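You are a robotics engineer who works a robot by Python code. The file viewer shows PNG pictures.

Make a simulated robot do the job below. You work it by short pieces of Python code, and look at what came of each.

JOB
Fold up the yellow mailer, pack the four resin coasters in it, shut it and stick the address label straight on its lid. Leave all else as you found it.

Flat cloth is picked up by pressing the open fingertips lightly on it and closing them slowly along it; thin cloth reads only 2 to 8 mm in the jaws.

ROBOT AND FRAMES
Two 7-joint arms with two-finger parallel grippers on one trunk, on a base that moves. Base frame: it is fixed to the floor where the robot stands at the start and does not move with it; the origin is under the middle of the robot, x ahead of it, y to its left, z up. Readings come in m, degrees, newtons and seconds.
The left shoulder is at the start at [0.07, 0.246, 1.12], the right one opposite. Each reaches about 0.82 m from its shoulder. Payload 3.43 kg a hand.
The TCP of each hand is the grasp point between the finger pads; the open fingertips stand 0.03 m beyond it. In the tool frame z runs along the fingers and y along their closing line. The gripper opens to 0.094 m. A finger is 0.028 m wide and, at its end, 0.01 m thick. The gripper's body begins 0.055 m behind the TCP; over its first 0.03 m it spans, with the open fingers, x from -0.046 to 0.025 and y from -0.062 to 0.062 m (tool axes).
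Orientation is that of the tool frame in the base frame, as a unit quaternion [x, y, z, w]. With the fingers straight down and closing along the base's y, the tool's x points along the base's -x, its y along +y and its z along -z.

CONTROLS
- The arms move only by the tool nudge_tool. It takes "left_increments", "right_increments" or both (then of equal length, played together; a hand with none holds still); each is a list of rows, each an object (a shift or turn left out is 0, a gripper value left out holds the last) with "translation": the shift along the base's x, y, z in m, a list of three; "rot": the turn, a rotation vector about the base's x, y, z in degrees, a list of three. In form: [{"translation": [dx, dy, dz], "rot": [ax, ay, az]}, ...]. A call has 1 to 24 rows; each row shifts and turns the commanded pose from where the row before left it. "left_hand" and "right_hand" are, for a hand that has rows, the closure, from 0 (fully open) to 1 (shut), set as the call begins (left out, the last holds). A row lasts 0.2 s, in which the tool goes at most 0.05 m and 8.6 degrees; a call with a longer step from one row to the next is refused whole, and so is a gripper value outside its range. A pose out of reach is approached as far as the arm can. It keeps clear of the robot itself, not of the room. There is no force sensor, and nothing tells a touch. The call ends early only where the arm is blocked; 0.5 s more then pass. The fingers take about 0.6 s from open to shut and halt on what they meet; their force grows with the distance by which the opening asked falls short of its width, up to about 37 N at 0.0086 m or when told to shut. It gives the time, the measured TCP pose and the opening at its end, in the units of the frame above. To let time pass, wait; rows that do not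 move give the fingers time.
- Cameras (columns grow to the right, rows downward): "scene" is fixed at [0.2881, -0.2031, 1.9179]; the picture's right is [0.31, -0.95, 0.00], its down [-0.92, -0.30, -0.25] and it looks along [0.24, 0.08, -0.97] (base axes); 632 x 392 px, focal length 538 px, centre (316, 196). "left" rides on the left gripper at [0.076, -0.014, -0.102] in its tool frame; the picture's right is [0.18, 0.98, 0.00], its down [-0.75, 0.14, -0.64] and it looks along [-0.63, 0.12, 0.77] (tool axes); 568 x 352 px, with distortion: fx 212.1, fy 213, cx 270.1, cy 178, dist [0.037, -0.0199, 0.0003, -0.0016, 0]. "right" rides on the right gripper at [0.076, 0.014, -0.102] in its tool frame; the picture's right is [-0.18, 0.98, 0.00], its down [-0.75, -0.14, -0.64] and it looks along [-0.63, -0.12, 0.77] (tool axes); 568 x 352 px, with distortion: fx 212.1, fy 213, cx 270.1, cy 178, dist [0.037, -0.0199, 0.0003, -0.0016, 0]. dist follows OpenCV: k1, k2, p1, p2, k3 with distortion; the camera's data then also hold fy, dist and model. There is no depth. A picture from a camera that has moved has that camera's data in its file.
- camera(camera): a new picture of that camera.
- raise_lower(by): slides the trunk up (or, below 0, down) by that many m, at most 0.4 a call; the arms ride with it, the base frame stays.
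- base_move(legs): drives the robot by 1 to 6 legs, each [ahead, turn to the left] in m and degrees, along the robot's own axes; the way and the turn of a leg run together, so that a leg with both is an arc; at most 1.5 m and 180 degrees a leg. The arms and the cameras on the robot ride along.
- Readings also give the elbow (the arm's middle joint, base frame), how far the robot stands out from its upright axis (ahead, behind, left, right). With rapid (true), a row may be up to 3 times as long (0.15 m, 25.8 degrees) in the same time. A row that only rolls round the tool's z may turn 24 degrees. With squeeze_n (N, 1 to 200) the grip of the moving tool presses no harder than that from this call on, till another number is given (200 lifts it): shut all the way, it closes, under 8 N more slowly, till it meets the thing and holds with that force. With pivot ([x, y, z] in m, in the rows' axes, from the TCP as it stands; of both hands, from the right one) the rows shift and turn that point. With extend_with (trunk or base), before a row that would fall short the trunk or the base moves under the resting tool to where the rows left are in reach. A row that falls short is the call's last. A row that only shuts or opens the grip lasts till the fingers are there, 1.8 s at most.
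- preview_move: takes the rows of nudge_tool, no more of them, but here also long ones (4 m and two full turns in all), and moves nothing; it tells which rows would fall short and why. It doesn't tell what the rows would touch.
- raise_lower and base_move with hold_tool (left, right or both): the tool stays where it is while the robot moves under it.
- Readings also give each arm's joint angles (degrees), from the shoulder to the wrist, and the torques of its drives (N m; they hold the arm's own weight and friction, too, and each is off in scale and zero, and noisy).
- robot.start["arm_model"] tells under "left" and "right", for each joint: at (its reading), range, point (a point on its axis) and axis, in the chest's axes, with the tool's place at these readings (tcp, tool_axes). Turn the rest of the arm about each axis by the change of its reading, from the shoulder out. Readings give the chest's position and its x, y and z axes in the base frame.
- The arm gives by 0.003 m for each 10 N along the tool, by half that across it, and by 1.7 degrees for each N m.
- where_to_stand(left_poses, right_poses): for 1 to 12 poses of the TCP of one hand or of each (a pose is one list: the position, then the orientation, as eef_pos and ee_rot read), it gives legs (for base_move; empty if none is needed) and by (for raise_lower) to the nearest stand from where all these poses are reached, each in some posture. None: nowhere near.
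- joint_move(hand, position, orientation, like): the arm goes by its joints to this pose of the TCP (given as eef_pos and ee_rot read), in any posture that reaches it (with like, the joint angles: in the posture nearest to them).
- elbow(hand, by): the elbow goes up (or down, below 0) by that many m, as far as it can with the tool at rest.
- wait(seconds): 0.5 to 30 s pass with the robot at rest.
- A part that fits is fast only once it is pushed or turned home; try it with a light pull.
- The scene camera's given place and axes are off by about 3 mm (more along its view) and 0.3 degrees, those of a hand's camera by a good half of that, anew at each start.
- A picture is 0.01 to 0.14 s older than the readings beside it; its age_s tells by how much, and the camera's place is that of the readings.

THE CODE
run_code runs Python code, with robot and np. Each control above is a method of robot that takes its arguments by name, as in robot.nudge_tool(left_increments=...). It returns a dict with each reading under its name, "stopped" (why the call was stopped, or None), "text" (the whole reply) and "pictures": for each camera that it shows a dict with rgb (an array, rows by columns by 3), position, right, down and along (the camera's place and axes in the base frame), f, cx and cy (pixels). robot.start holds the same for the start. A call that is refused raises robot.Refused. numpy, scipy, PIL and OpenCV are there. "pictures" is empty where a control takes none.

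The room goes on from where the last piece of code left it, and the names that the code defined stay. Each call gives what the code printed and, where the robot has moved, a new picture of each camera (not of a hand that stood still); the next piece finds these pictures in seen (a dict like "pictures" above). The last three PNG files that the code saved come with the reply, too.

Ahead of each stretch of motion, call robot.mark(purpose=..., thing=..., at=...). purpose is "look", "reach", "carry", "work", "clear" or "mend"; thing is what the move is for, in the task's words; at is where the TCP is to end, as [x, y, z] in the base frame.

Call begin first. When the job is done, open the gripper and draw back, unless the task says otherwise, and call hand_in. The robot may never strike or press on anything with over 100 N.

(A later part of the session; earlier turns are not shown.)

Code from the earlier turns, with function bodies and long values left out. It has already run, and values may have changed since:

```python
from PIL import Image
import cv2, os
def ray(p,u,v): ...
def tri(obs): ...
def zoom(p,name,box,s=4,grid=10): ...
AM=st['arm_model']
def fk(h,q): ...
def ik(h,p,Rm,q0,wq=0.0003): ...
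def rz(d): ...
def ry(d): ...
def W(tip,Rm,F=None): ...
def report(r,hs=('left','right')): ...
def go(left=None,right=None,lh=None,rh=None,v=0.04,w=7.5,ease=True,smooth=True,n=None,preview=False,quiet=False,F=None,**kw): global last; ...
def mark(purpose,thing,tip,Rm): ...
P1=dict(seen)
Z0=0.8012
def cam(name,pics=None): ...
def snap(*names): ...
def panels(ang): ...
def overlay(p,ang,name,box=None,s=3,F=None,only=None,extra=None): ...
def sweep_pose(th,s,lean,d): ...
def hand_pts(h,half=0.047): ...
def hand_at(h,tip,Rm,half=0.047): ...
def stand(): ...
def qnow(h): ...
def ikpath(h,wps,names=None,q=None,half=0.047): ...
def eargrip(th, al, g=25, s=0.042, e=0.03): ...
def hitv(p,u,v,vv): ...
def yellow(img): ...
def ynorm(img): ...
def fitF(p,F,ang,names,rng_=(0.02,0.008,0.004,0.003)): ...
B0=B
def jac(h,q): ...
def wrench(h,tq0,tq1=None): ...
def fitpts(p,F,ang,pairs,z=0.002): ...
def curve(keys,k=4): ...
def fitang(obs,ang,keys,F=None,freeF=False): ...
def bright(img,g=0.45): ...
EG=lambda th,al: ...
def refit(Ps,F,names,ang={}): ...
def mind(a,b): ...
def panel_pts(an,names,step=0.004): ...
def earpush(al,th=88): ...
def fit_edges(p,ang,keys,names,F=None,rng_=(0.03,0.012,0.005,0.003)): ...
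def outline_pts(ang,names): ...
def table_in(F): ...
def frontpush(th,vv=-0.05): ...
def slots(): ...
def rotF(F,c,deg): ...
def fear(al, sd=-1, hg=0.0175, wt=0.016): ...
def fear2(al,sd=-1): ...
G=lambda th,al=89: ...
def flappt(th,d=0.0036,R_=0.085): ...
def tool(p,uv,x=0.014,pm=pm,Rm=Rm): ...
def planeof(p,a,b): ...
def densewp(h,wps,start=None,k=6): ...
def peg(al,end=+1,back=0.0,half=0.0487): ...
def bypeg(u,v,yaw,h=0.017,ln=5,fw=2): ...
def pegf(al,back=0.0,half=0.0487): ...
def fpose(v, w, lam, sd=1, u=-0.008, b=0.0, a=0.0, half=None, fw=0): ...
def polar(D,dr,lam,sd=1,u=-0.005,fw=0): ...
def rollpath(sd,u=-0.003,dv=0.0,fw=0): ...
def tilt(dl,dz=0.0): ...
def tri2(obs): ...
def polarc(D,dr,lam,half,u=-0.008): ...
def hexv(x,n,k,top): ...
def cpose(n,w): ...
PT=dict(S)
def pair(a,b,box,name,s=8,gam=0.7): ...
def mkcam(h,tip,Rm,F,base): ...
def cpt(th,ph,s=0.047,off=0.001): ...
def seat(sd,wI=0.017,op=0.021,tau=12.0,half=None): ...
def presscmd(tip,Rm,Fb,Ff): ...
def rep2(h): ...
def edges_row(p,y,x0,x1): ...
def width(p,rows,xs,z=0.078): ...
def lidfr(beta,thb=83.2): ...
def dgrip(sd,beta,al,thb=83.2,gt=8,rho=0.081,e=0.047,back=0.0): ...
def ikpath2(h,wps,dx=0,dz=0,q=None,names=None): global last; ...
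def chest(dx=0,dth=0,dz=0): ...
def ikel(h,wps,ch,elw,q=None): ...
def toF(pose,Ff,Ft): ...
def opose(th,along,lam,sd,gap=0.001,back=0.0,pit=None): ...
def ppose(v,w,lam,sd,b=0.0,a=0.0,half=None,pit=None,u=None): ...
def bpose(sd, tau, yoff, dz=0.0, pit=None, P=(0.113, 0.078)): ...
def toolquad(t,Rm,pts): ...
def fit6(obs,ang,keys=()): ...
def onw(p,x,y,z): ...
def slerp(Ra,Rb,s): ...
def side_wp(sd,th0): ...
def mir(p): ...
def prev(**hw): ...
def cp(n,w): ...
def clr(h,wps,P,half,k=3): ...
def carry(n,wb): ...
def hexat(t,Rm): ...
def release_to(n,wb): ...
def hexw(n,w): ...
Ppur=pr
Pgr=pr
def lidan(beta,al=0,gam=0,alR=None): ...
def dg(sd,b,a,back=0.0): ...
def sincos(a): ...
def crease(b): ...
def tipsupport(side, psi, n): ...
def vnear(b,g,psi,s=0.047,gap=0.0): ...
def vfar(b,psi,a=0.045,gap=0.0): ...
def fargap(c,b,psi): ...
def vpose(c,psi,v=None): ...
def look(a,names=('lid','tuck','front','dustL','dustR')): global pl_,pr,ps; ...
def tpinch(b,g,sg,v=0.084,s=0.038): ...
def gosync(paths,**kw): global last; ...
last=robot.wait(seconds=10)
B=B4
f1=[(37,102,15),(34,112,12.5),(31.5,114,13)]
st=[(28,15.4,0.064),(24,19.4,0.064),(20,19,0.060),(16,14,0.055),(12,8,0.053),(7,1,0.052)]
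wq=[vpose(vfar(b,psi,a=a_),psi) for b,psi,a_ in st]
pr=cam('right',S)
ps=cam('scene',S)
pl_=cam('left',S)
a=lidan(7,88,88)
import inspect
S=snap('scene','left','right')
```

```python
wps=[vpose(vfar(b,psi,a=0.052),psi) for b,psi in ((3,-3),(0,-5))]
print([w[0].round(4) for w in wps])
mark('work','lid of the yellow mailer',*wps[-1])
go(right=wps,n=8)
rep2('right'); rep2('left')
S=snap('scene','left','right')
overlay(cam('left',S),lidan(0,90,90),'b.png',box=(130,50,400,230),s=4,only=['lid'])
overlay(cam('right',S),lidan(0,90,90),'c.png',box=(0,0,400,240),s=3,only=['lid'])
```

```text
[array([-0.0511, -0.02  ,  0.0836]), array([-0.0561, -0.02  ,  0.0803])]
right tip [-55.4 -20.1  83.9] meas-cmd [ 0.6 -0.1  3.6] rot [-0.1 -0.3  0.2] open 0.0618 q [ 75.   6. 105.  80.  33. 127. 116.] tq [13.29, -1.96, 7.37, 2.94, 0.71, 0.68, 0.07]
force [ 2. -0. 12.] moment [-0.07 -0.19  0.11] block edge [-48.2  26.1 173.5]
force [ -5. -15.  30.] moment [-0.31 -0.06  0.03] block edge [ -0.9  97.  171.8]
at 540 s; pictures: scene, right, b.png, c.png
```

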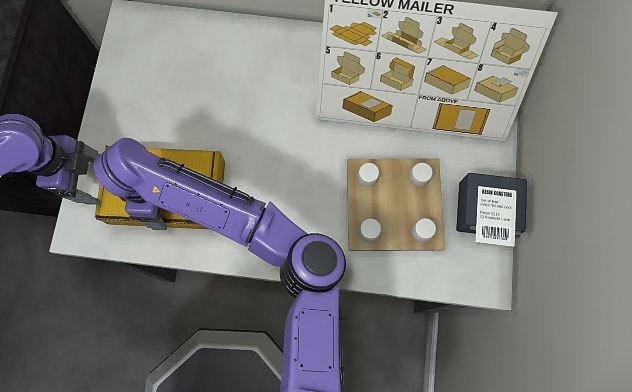

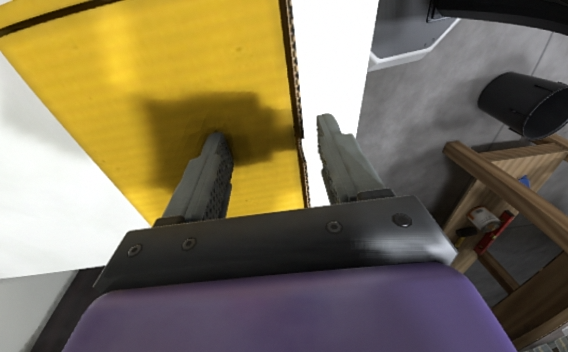

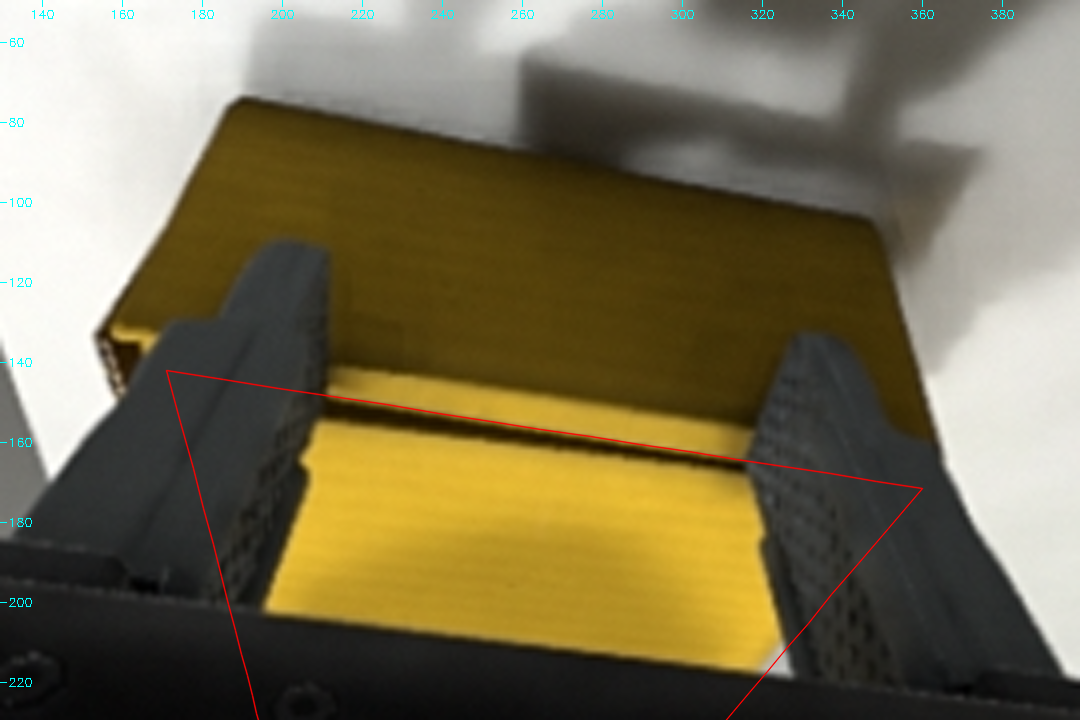

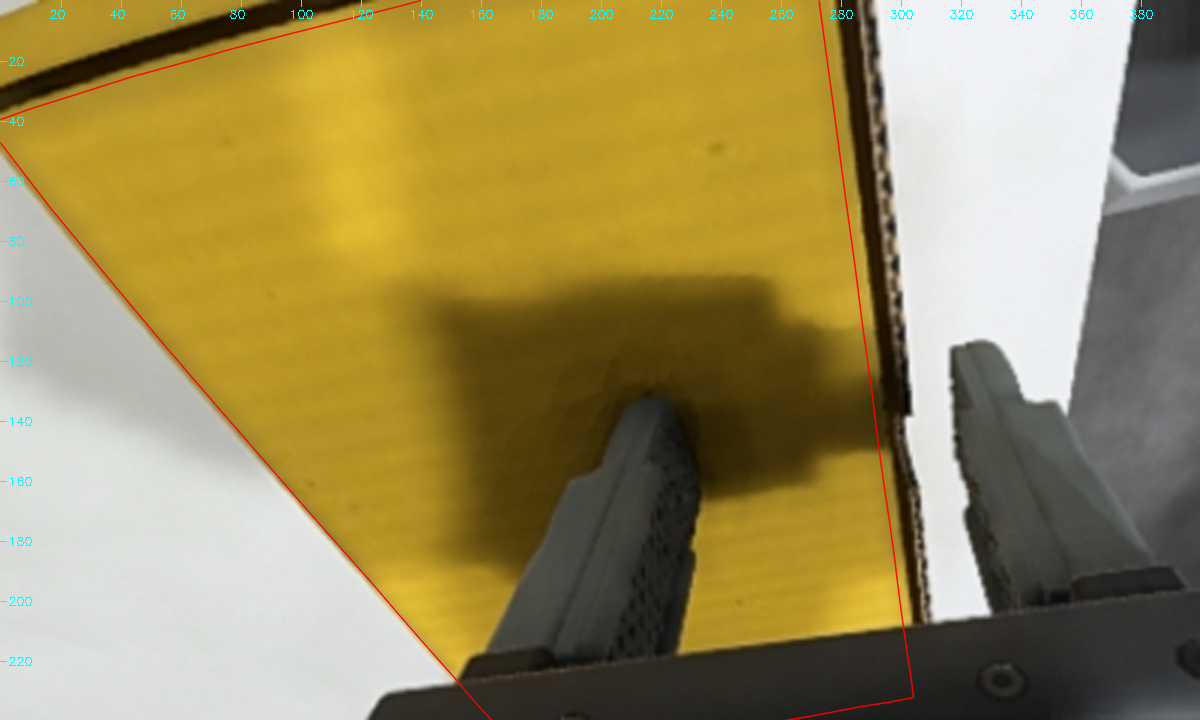

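```python
t,Rm=wps[-1]; tp=t+[0,0,-0.0045]
mark('work','lid of the yellow mailer',tp,Rm)
go(right=[(tp,Rm)],n=4)
rep2('right'); rep2('left')
S=snap('scene','left','right')
overlay(cam('left',S),lidan(0,90,90),'b.png',box=(130,50,400,230),s=4,only=['lid'])
overlay(cam('right',S),lidan(0,90,90),'c.png',box=(0,0,400,240),s=3,only=['lid'])
```

```text
right tip [-55.8 -20.6  80. ] meas-cmd [ 0.2 -0.6  4.2] rot [-0.  -0.3  0.2] open 0.0618 q [ 75.   6. 105.  80.  33. 126. 116.] tq [13.39, -2.28, 6.91, 2.05, 0.43, 0.31, 0.06]
force [-0. -4. 14.] moment [-0.01 -0.15  0.11] block edge [-48.5  25.4 169.7]
force [ -5. -15.  30.] moment [-0.31 -0.06  0.03] block edge [ -0.9  97.  171.8]
at 541 s; pictures: scene, right, b.png, c.png
```

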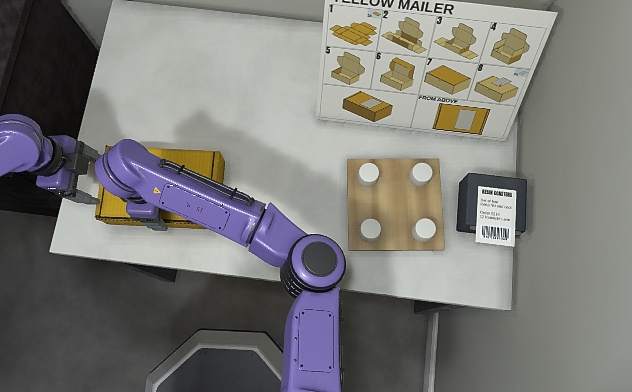

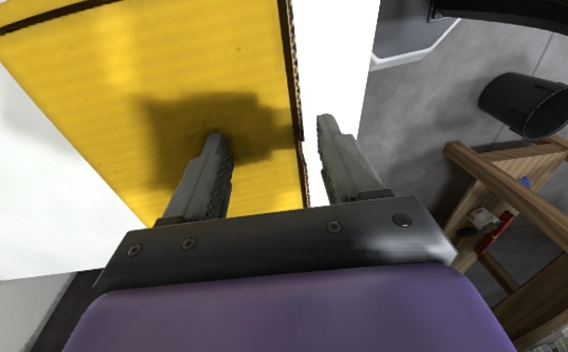

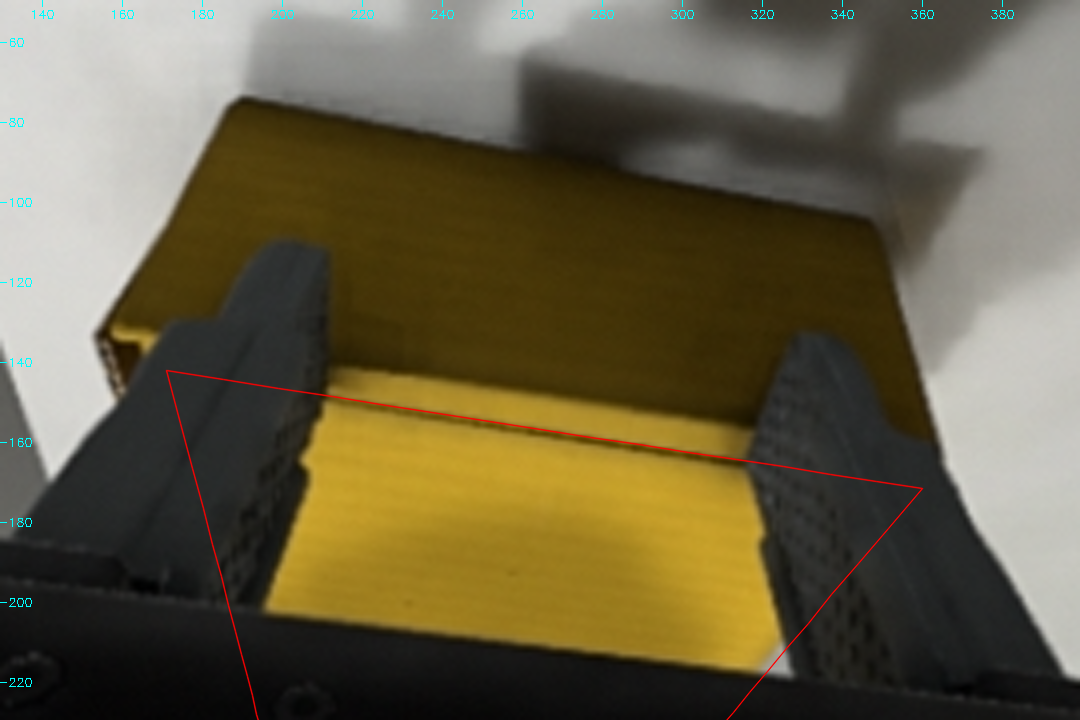

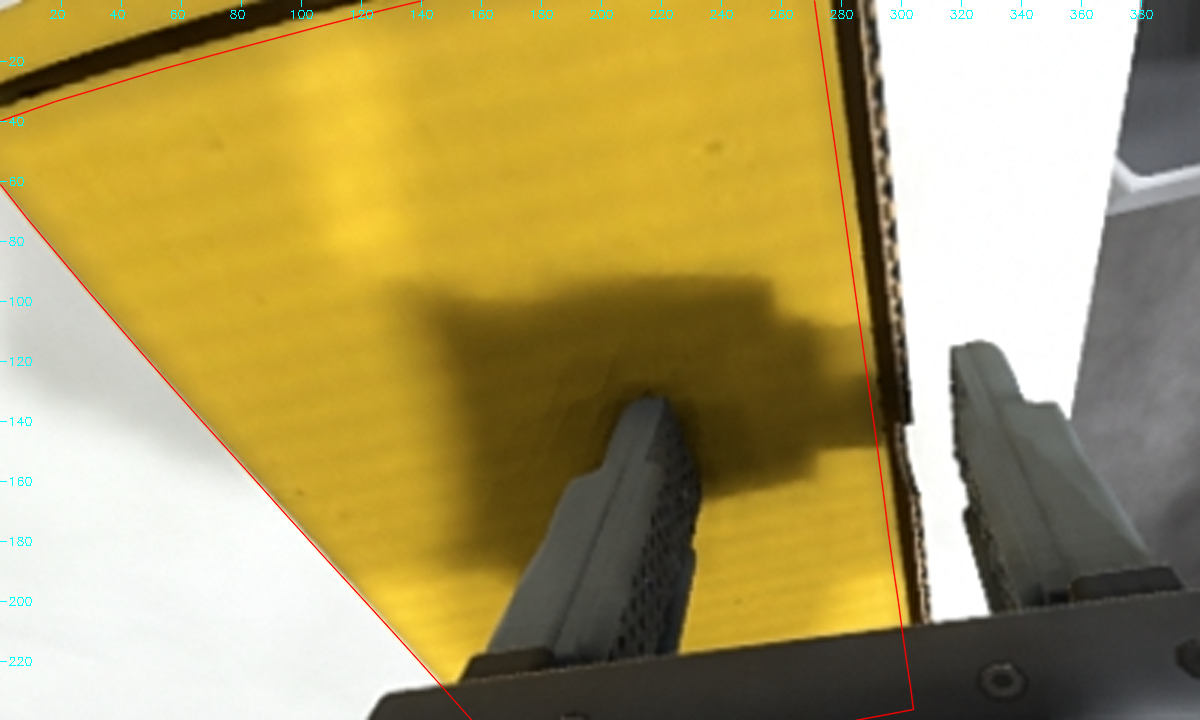

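```python
tp2=tp+[0,0,-0.0035]
mark('work','lid of the yellow mailer',tp2,Rm)
go(right=[(tp2,Rm)],n=3)
rep2('right'); rep2('left')
S=snap('scene','left','right')
overlay(cam('left',S),lidan(0,90,90),'b.png',box=(130,50,400,230),s=4,only=['lid'])
overlay(cam('right',S),lidan(0,90,90),'c.png',box=(0,0,400,240),s=3,only=['lid'])
```

```text
right tip [-56.  -19.9  77.3] meas-cmd [0.  0.1 5. ] rot [ 0.  -0.5  0.2] open 0.0614 q [ 74.   6. 104.  80.  32. 126. 117.] tq [12.61, -2.4, 6.45, 1.92, 0.4, 0.18, 0.08]
force [-3.  1. 17.] moment [ 0.02 -0.3   0.11] block edge [-49.1  26.1 167. ]
force [ -5. -15.  30.] moment [-0.31 -0.06  0.03] block edge [ -0.9  97.  171.8]
at 542 s; pictures: scene, b.png, c.png
```

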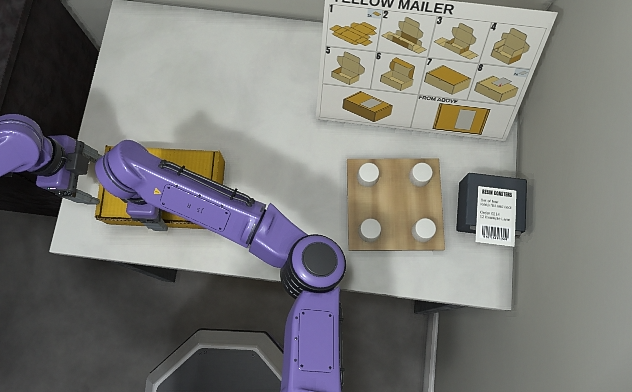

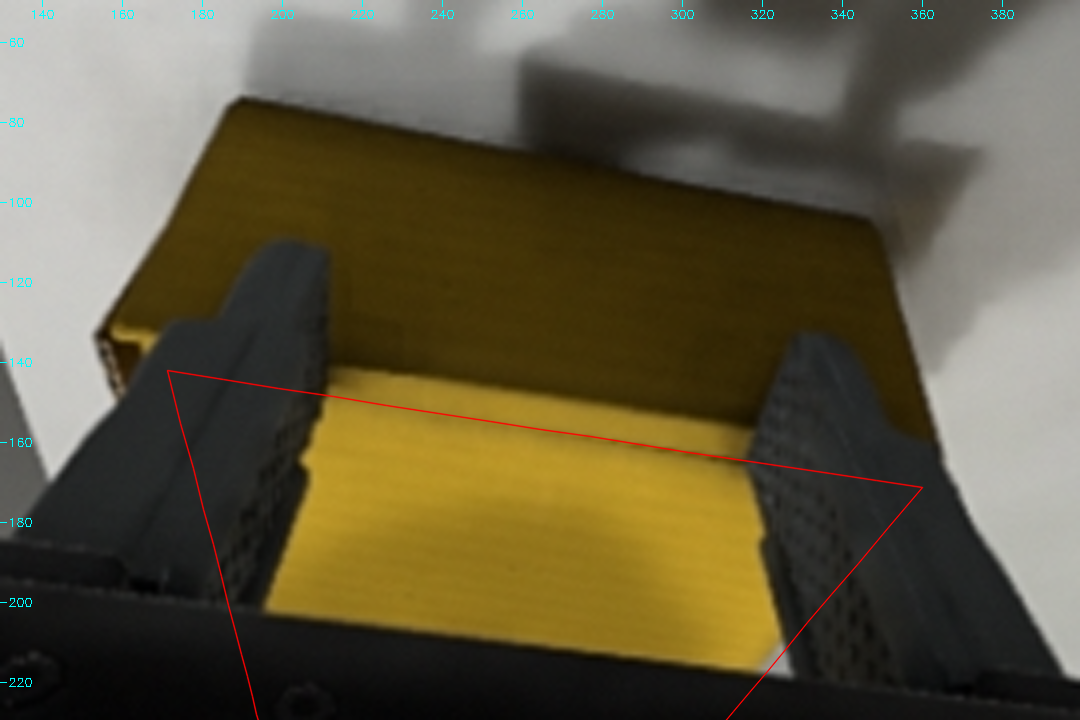

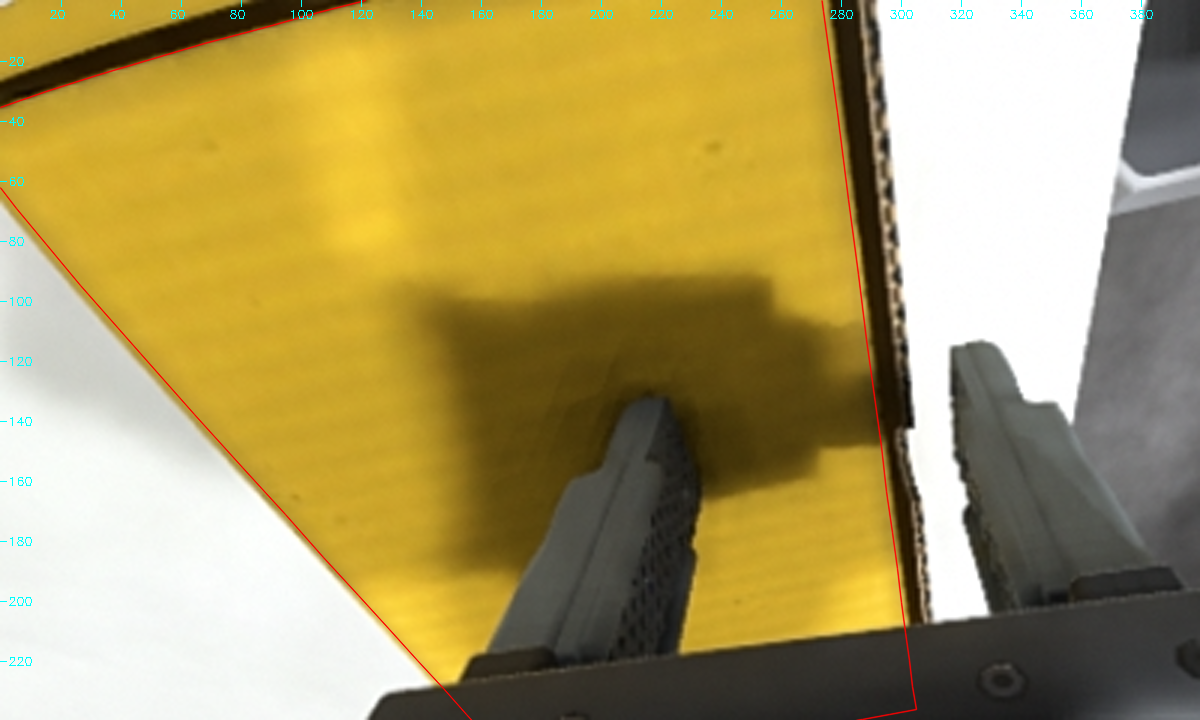

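```python
r=robot.wait(seconds=20); last=r
report(r); rep2('right')
S=snap('scene')
acc=np.mean([snap('scene')['scene']['rgb'].astype(float) for i in range(6)],0).astype(np.uint8)
zoom(acc,'a.png',(445,160,545,260),s=10,grid=5)
zoom(acc,'b.png',(405,50,545,145),s=8,grid=10)
for n in ['P1','PT','Ppur','Pgr']:
    p=globals()[n]; print(n,type(p), list(p.keys()) if isinstance(p,dict) else '')
```

```text
left tip [ -0.7 120.5  73.5] meas-cmd [-0.7 -1.7  8.4] rot [-0.5 -0.1  0. ] open 0.0763 q [110.  47.  58.  96. -46. -75. -30.] tq [8.22, -3.36, 4.55, -0.41, -0.38, -0.1, -0.02]
right tip [-56.1 -19.9  77.1] meas-cmd [-0.   0.1  4.8] rot [ 0.1 -0.6  0.1] open 0.0615 q [ 74.   6. 104.  80.  32. 126. 117.] tq [12.94, -1.84, 6.15, 1.96, 0.42, 0.23, 0.01]
force [-4.  0. 16.] moment [ 0.06 -0.35  0.06] block edge [-49.3  26.  166.9]
P1 <class 'dict'> ['scene', 'right', 'left']
PT <class 'dict'> ['scene', 'right', 'left']
Ppur <class 'dict'> ['position', 'right', 'down', 'along', 'f', 'cx', 'cy', 'fy', 'dist', 'model', 'age_s', 'rgb']
Pgr <class 'dict'> ['position', 'right', 'down', 'along', 'f', 'cx', 'cy', 'fy', 'dist', 'model', 'age_s', 'rgb']
at 562 s; pictures: scene, a.png, b.png
```

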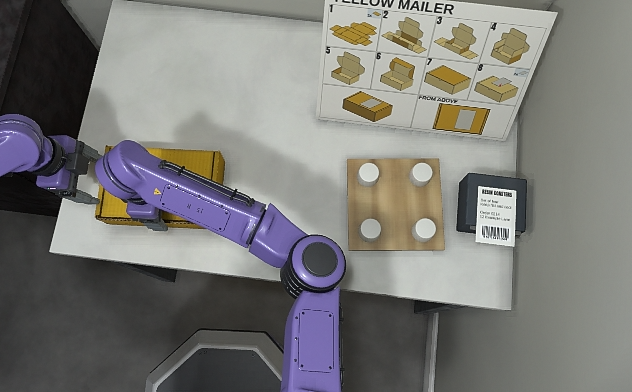

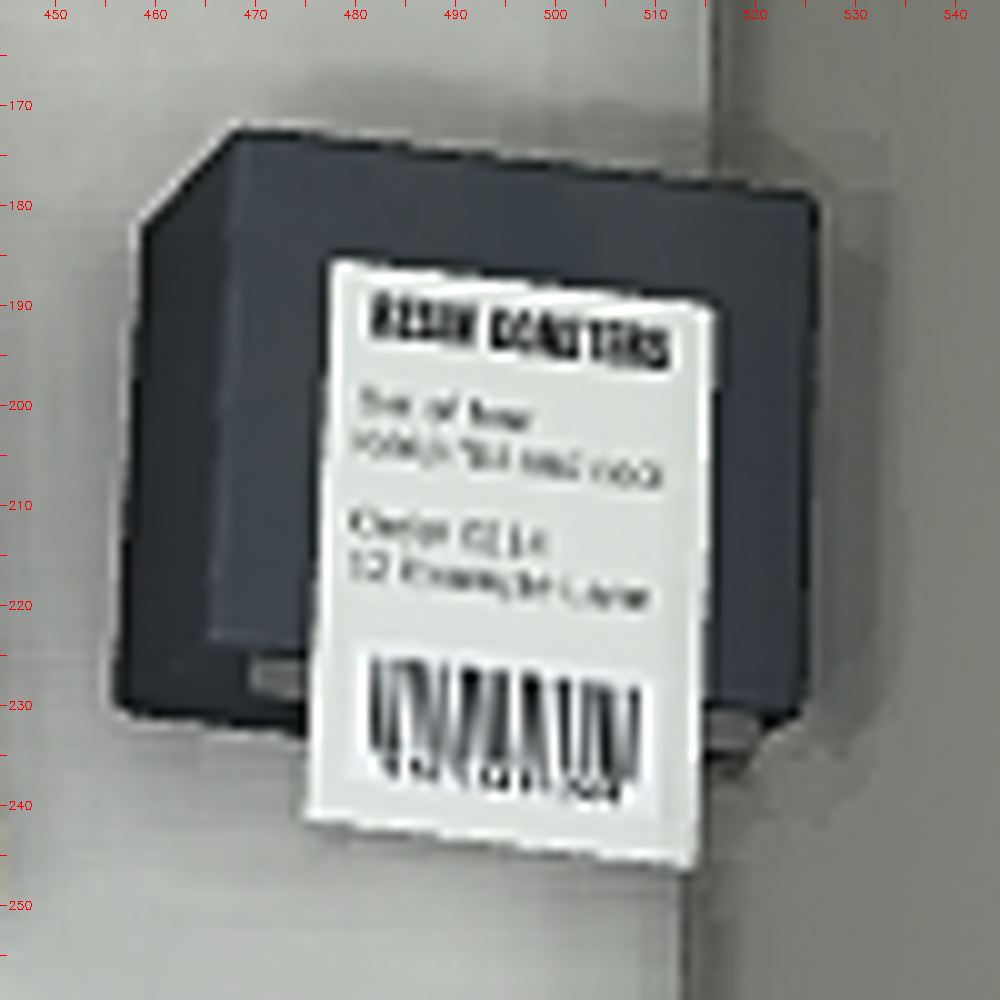

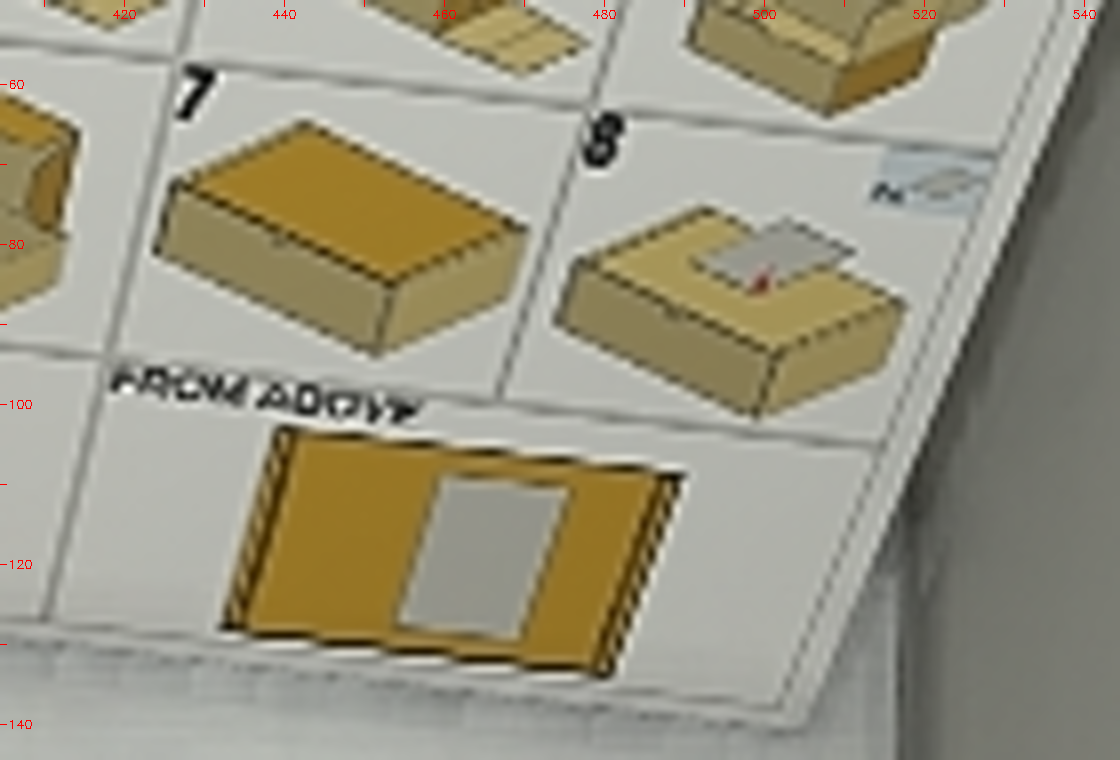

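```python
acc=np.mean([snap('scene')['scene']['rgb'].astype(float) for i in range(10)],0)
src=np.float32([[439,102.8],[490,108.8],[480.8,134.3],[432,128]]); dst=np.float32([[0,0],[250,0],[250,155],[0,155]])
Hm=cv2.getPerspectiveTransform(src,dst)
print(cv2.perspectiveTransform(np.float32([[[459.6,108.3],[475.8,110.2],[469.6,129.5],[453.8,127.3]]]),Hm))
T=np.array([[1.4,0,950],[0,1.4,560],[0,0,1]])
im=cv2.warpPerspective(acc.astype(np.uint8),T@Hm,(1500,850),flags=cv2.INTER_CUBIC)
Image.fromarray(im).save('a.png')
zoom(acc.astype(np.uint8),'b.png',(330,80,410,130),s=14,grid=5)
Image.fromarray(np.vstack([np.hstack([Ppur['rgb'],Pgr['rgb']]),np.hstack([P1['left']['rgb'],P1['right']['rgb']]),np.hstack([PT['left']['rgb'],PT['right']['rgb']])])).save('c.png')
```

```text
[[[106.8794  17.5198]
  [186.3565  17.3633]
  [188.0266 134.7027]
  [107.5665 133.5922]]]
at 562 s; pictures: a.png, b.png, c.png
```

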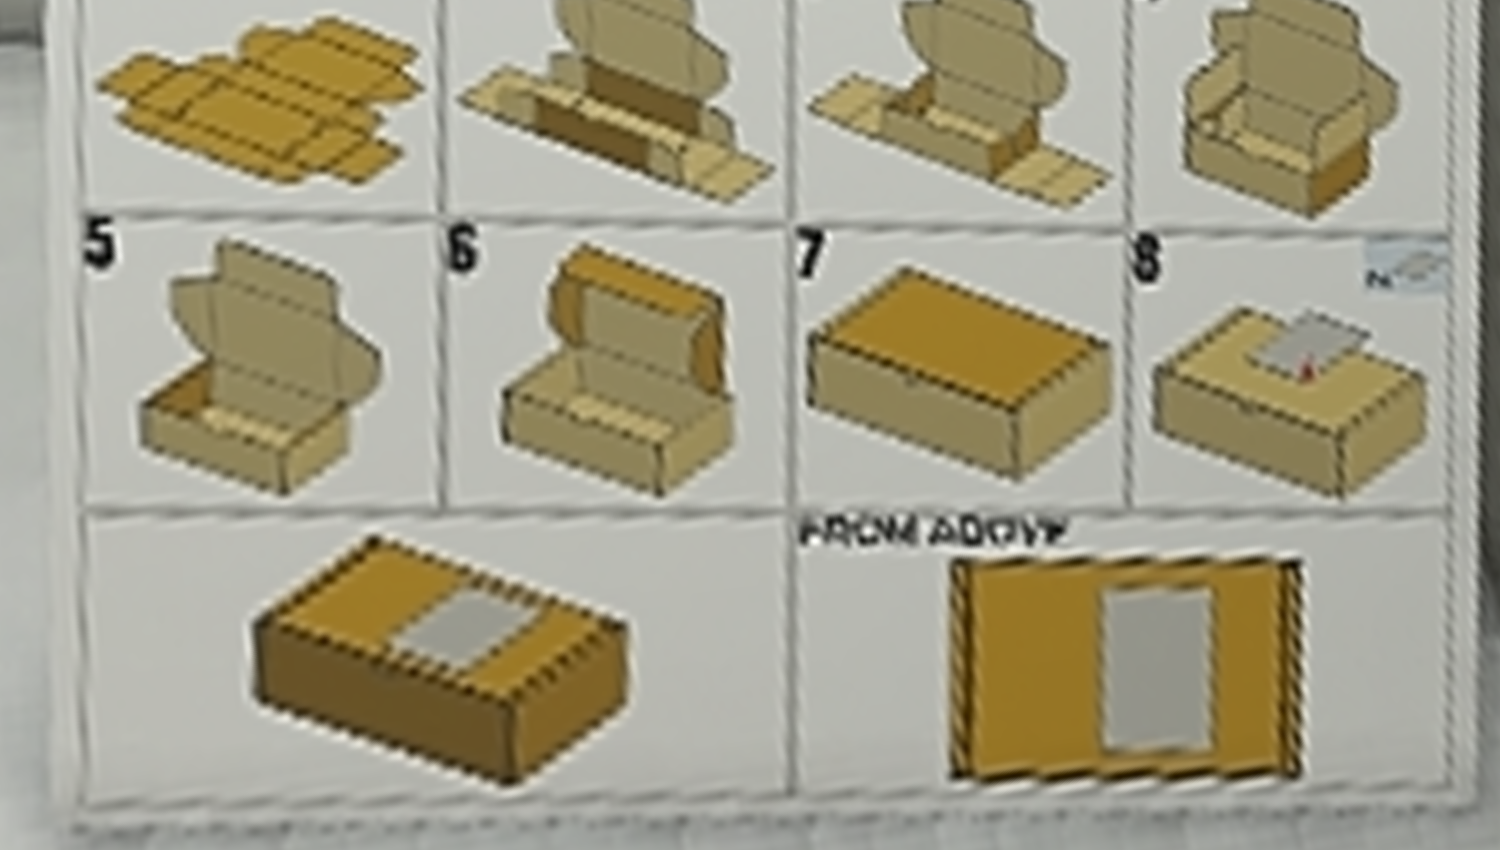

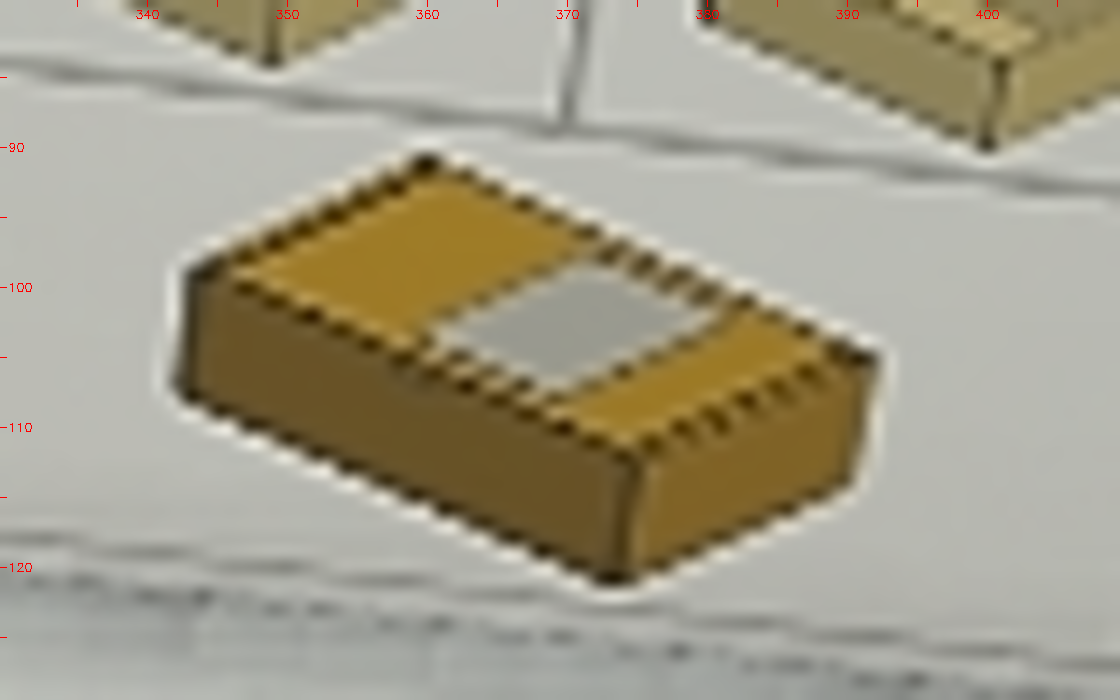

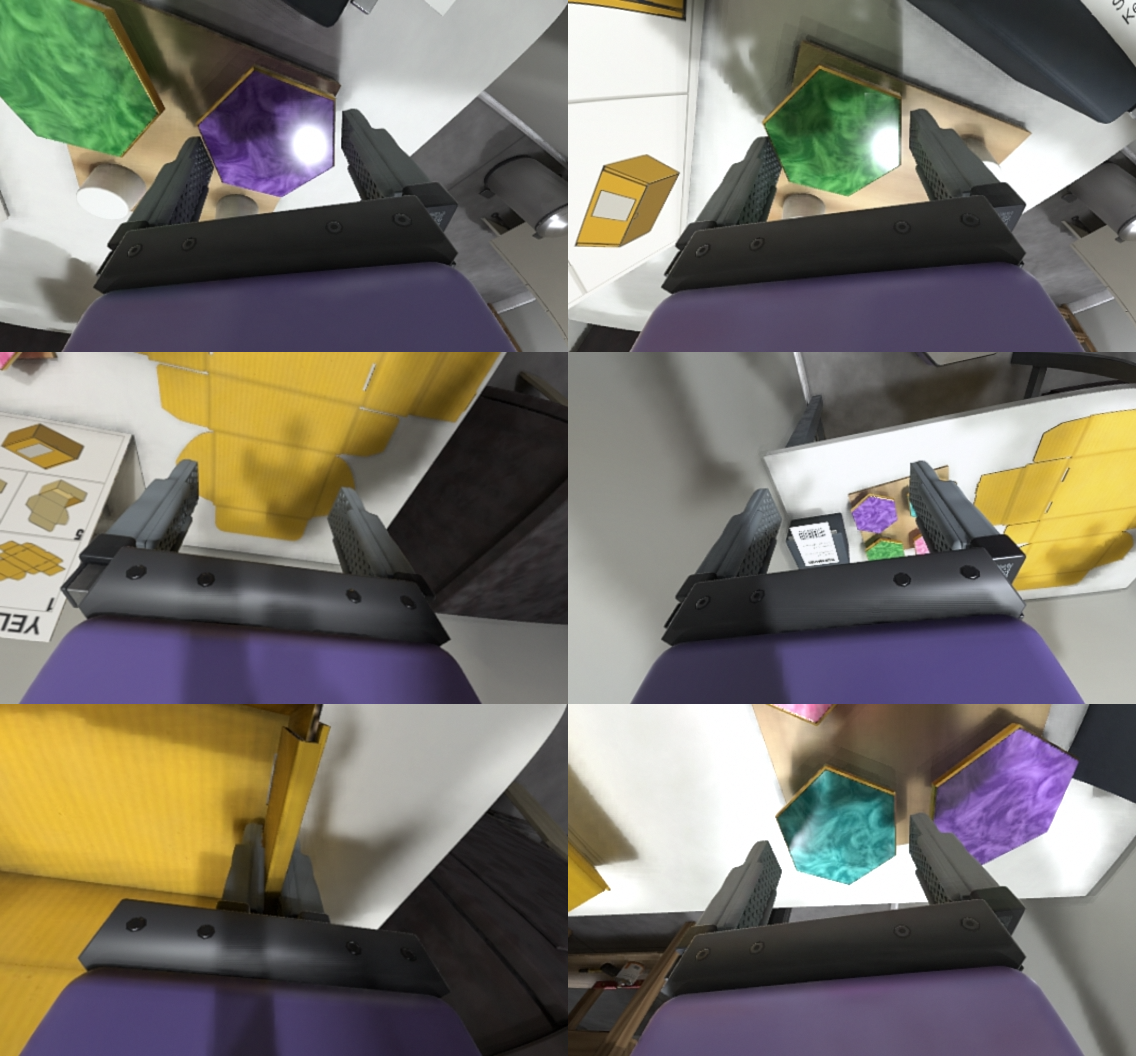

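```python
ps=cam('scene',snap('scene'))
def on0(p,x,y,z):
    o=B0.l(p['position'])-[0,0,Z0]; d=B0.R.T@ray(p,x,y)[1]; return ((o+d*(z-o[2])/d[2])*1000).round(1)
print('bottom BL',on0(ps,458.5,182.5,0),'FL',on0(ps,455.8,230.5,0))
for z in (0.05,0.06,0.07,0.08): print(z,'top BL',on0(ps,468.3,172.3,z),'FL',on0(ps,465.3,223.5,z),'BR',on0(ps,526.8,179,z),'FR',on0(ps,524.8,230.5,z))
pr=cam('right',P1)
zoom(pr,'a.png',(205,145,295,230),s=11,grid=5)
zoom(Ppur,'b.png',(240,0,480,80),s=5,grid=10)
zoom(Pgr,'c.png',(330,0,568,160),s=5,grid=10)
for p in (pr,Ppur,Pgr): print(B0.l(p['position'])-[0,0,Z0])
```

```text
bottom BL [  71.2 -557.9    0. ] FL [ -34.9 -558.2    0. ]
0.05 top BL [  79.6 -565.    50. ] FL [ -29.5 -564.6   50. ] BR [  80.  -685.6   50. ] FR [ -29.1 -684.2   50. ]
0.06 top BL [  76.2 -562.4   60. ] FL [ -31.9 -562.    60. ] BR [  76.6 -681.9   60. ] FR [ -31.5 -680.6   60. ]
0.07 top BL [  72.7 -559.8   70. ] FL [ -34.3 -559.5   70. ] BR [  73.1 -678.2   70. ] FR [ -34.  -676.9   70. ]
0.08 top BL [  69.3 -557.3   80. ] FL [ -36.7 -556.9   80. ] BR [  69.7 -674.5   80. ] FR [ -36.4 -673.2   80. ]
[-0.3075 -0.512   0.3981]
[-0.0098 -0.5558  0.1729]
[ 0.1083 -0.5413  0.1733]
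at 562 s; pictures: a.png, b.png, c.png
```

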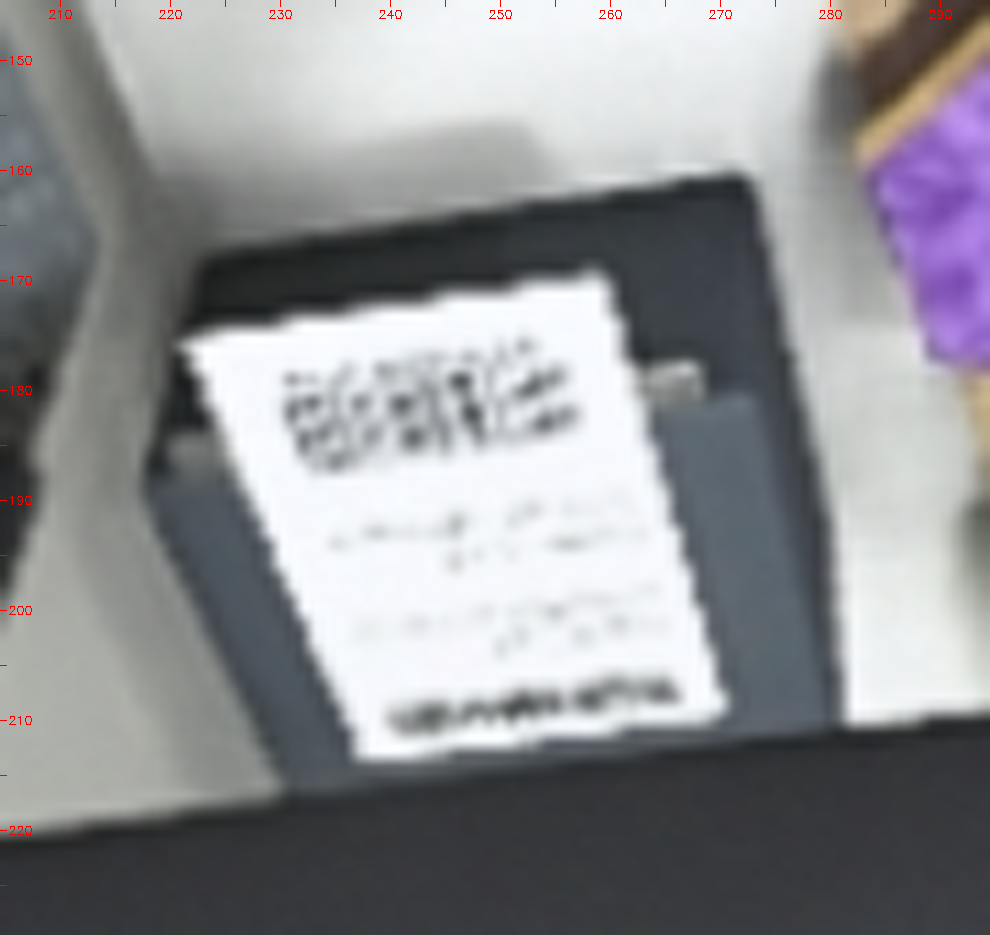

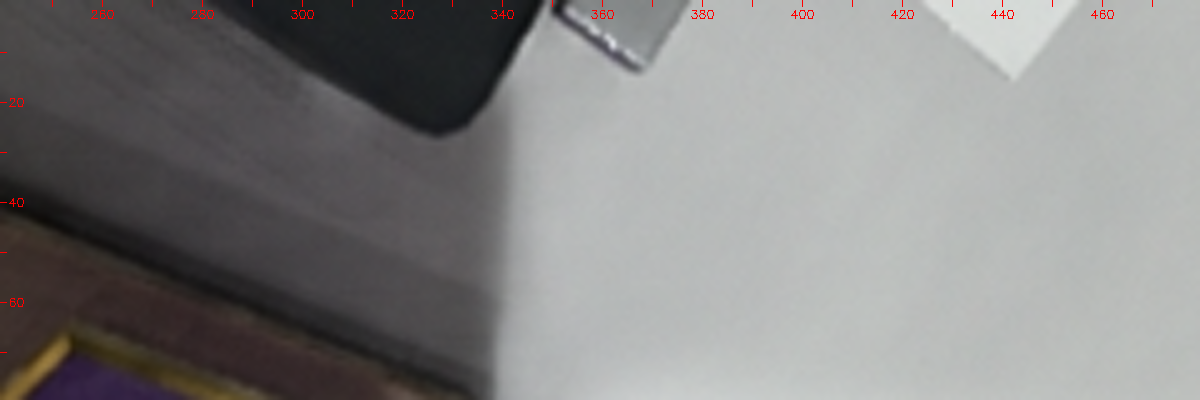

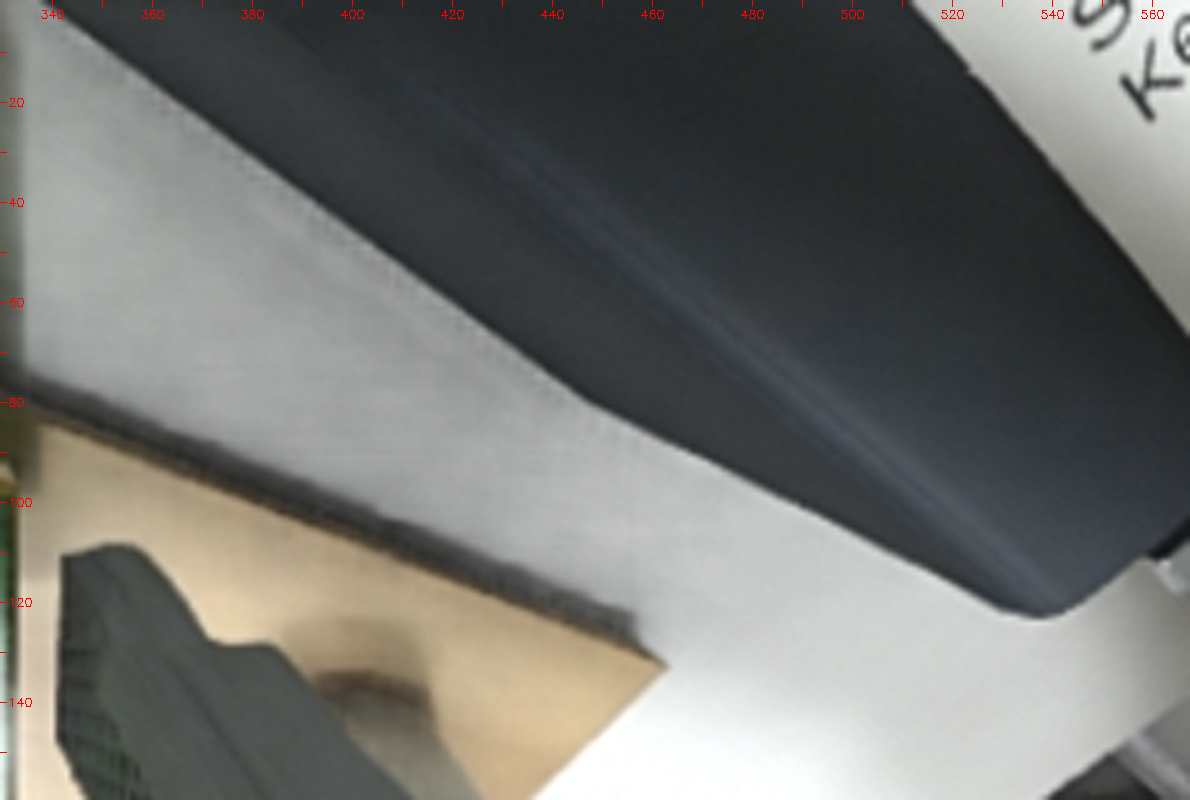

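```python
def t0(obs):
    X,res=tri(obs); return ((B0.l(X)-[0,0,Z0])*1000).round(1),(np.array(res)*1000).round(1)
def cam_p(p,name='right'): return cam(name,{name:p})
pu=cam_p(Ppur); pg=cam_p(Pgr)
print('FL',t0([(ps,475,241.3),(pr,259.7,168.8)]), t0([(ps,475,241.3),(pr,259.7,168.8),(pu,442.5,16)]),t0([(ps,475,241.3),(pu,442.5,16)]))
print('FR',t0([(ps,514,246.3),(pr,221,175.3)]))
print('BL',t0([(ps,477.5,185.4),(pr,270.6,209.6)]))
print('BR',t0([(ps,516,190),(pr,237.2,213.8)]))
print('bar',t0([(ps,469.2,228.5),(pr,268,177.4),(pu,367.5,14)]))
for z in (0.08,0.085,0.09): print(z,[on0(ps,x,y,z) for x,y in ((475,241.3),(514,246.3),(477.5,185.4),(516,190))])
# table edge
print([on0(ps,x,y,0) for x,y in ((511.5,309),(50,252.5),(516,170),(400,297))])
print('rack',[on0(ps,x,y,0.008) for x,y in ((349,250),(444,250),(348,159),(439,159))])
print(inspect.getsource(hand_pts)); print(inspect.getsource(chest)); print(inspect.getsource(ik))
print(last['text'])
```

```text
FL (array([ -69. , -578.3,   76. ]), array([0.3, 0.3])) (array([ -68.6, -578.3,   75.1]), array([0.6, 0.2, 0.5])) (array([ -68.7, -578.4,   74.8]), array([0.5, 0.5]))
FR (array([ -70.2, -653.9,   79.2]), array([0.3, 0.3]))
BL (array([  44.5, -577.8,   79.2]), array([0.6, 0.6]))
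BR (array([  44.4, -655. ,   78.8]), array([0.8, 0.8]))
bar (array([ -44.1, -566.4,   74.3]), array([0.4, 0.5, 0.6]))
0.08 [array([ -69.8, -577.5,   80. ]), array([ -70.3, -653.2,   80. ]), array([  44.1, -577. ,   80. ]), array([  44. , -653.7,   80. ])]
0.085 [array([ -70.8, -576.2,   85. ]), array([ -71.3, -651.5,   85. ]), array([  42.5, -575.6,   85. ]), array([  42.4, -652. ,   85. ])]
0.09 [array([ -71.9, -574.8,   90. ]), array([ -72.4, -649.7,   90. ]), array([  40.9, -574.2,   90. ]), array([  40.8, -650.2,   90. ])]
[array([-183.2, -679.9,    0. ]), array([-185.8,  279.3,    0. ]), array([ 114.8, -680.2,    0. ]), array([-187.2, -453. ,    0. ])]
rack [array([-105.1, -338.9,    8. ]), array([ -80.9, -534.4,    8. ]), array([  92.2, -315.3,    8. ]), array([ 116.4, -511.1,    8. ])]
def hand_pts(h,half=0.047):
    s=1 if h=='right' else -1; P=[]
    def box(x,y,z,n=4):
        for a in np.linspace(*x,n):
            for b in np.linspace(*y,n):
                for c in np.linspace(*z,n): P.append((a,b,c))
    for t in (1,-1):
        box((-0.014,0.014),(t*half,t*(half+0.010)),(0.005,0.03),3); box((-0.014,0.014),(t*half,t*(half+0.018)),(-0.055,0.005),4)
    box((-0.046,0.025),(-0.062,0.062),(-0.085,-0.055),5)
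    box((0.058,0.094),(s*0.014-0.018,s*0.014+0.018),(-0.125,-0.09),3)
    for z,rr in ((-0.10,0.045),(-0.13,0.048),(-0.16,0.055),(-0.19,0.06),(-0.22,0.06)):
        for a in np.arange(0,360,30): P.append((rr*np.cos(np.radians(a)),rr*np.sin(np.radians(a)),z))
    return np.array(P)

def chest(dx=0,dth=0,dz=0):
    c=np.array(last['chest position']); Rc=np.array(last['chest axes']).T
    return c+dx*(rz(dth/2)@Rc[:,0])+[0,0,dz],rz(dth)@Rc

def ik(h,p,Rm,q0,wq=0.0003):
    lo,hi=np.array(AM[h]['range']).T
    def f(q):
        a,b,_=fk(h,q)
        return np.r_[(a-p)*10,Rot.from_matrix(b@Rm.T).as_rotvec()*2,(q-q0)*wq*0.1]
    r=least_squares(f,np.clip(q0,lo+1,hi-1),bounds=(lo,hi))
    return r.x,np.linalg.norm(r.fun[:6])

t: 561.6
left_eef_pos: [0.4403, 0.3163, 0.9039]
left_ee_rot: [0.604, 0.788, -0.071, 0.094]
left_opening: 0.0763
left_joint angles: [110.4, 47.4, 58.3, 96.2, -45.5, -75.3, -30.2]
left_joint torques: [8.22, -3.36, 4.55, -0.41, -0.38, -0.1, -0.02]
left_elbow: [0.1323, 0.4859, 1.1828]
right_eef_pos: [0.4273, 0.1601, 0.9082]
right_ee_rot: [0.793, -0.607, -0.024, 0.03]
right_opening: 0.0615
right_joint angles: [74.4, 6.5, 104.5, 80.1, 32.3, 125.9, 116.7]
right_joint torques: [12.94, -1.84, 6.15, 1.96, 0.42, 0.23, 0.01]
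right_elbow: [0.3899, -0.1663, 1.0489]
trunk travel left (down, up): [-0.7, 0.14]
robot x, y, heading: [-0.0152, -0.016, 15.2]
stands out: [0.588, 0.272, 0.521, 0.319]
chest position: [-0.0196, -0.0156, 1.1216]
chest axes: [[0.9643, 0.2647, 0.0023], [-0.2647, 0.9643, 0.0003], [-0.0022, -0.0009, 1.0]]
at 562 s; pictures: none, as the robot has not moved
```

```python
zoom(acc.astype(np.uint8),'a.png',(390,270,560,392),s=6,grid=10)
for x,y in ((426,390),(430,330),(433,390),(437,320)):
    print((x,y),[on0(ps,x,y,z-Z0) for z in (0,0.08)])
for x,y in ((523,12),(540,33),(567,68),(512,0)): print(on0(pg,x,y,0.078))
print(AM['right']['range'],AM['left']['range'])
def R0toB(Rm): return B.R.T@B0.R@Rm
def p0toB(p): return B.l(B0.w(np.array(p,float)))
def hor(phi,yaw=0,camleft=True):
    # hand pointing along +u, pitched down by phi, closing line upright, then yawed
    Rm=np.array([[0,1,0],[0,0,1],[1,0,0]],float).T if camleft else np.array([[0,-1,0],[0,0,-1],[1,0,0]],float).T
    return rz(yaw)@ry(phi)@Rm
print(hor(20))
gp=p0toB((-0.050,-0.6155,0.076)); print(gp)
rng=np.random.default_rng(0); lo,hi=np.array(AM['right']['range']).T
c=np.array(last['chest position']); Rc=np.array(last['chest axes']).T
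def sols(h,tip,Rm,n=25):
    lo,hi=np.array(AM[h]['range']).T; out=[]
    p,Rw=W(tip,Rm)
    for i in range(n):
        q,e=ik(h,Rc.T@(p-c),Rc.T@Rw,rng.uniform(lo,hi))
        if e<0.003: out.append(np.r_[q,(B.l(Rc@fk(h,q)[2][3]+c)-[0,0,Z0])*1000])
    out=np.array(out); 
    return out[np.argsort(out[:,0])].round(0) if len(out) else out
np.set_printoptions(linewidth=200,suppress=True)
print('grasp'); print(sols('right',gp,R0toB(hor(10))))
print('place'); print(sols('right',(-0.035,-0.021,0.09),hor(20)))
```

```text
(426, 390) [array([-412. , -680.8, -801.2]), array([-406.8, -664.6, -721.2])]
(430, 330) [array([-214.7, -680.5, -801.2]), array([-217.7, -664.3, -721.2])]
(433, 390) [array([-409.1, -704.2, -801.2]), array([-404. , -687. , -721.2])]
(437, 320) [array([-178. , -702.3, -801.2]), array([-182.6, -685.2, -721.2])]
[  26.  -577.5   78. ]
[  13.  -577.4   78. ]
[ -12.  -577.1   78. ]
[  33.2 -577.5   78. ]
[[-66.0, 170.0], [-23.0, 147.0], [-147.0, 147.0], [2.0, 144.0], [-164.0, 164.0], [-164.0, 164.0], [-172.0, 172.0]] [[-66.0, 170.0], [-23.0, 147.0], [-147.0, 147.0], [2.0, 144.0], [-164.0, 164.0], [-164.0, 164.0], [-172.0, 172.0]]
[[ 0.      0.342   0.9397]
 [ 1.      0.      0.    ]
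 [ 0.      0.9397 -0.342 ]]
[-0.0712 -0.6742  0.076 ]
grasp
[[ -64.  147.  136.  104.  -78.  111.   81. -241. -493.  403.]
 [ -32.  123.  135.  104.  136.  -80.  -57. -367. -573.  429.]
 [  -2.    6. -119.  104.   52.   72. -172. -454. -378.   36.]
 [  -2.    6. -119.  104.   52.   72. -172. -454. -378.   36.]
 [  10.  110.  111.  104.  -97.   57.   78. -461. -601.  396.]
 [  38.  108.   91.  104. -100.   47.   80. -497. -604.  371.]
 [  47.   -5.  -85.  104.   -6.  119.  142. -250. -325.  119.]
 [  48.  109.   84.  104. -102.   44.   81. -508. -604.  361.]
 [  58.   -3.  -76.  104. -112. -126.   37. -217. -333.  161.]
 [  73.  111.   66.  104. -108.   35.   85. -536. -600.  332.]
 [ 102.   21.  -49.  104. -164. -124.   -8. -198. -442.  355.]
 [ 112.  124.   45.  104.   45.  -16.  -58. -583. -572.  247.]
 [ 124.  132.   42.  104.  164.   13.  160. -593. -550.  202.]
 [ 124.  132.   42.  104.  164.   13.  160. -593. -550.  202.]
 [ 128.  134.   42.  104.  -27.  -14.    2. -593. -541.  187.]
 [ 136.  141.   43.  104.  117.   20. -165. -590. -519.  153.]
 [ 137.  142.   43.  104.  -56.  -21.   27. -589. -515.  148.]
 [ 139.   52.  -43.  104.  144.  -87.  -51. -335. -558.  431.]
 [ 170.   66.  -56.  104.  -93.   66.   78. -425. -593.  413.]]
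place
[[ -17.  -23.  137.  112.  -82.   58.  -70. -516. -188.   67.]
 [  15.    3.  119.  112.  -74.   96.  -61. -369. -307.   44.]
 [  60.   13.   86.  112. -148. -124. -135. -210. -355.  175.]
 [  76.   10.   74.  112.  -41.  125.  -27. -180. -341.  244.]
 [  87.    6.   66.  112.  -30.  123.  -16. -170. -324.  292.]
 [  89.    5.   64.  112.  -26.  122.  -13. -169. -317.  306.]
 [  96.    2.   59.  112.  -18.  119.   -4. -170. -300.  337.]
 [ 100.   -1.   57.  112.  -13.  116.    0. -172. -289.  355.]
 [ 126.  -23.   43.  112.   22.   91.   36. -240. -186.  457.]
 [ 126.  -23.   43.  112. -104.  -91.  -90. -240. -186.  457.]
 [ 126.  -23.   43.  112.   22.   91.   36. -240. -186.  457.]
 [ 126.  -23.   43.  112.   22.   91.   36. -240. -186.  457.]
 [ 126.  -23.   43.  112.   22.   91.   36. -240. -186.  457.]
 [ 126.  -23.   43.  112. -104.  -91.  -90. -240. -186.  457.]]
at 562 s; pictures: a.png
```

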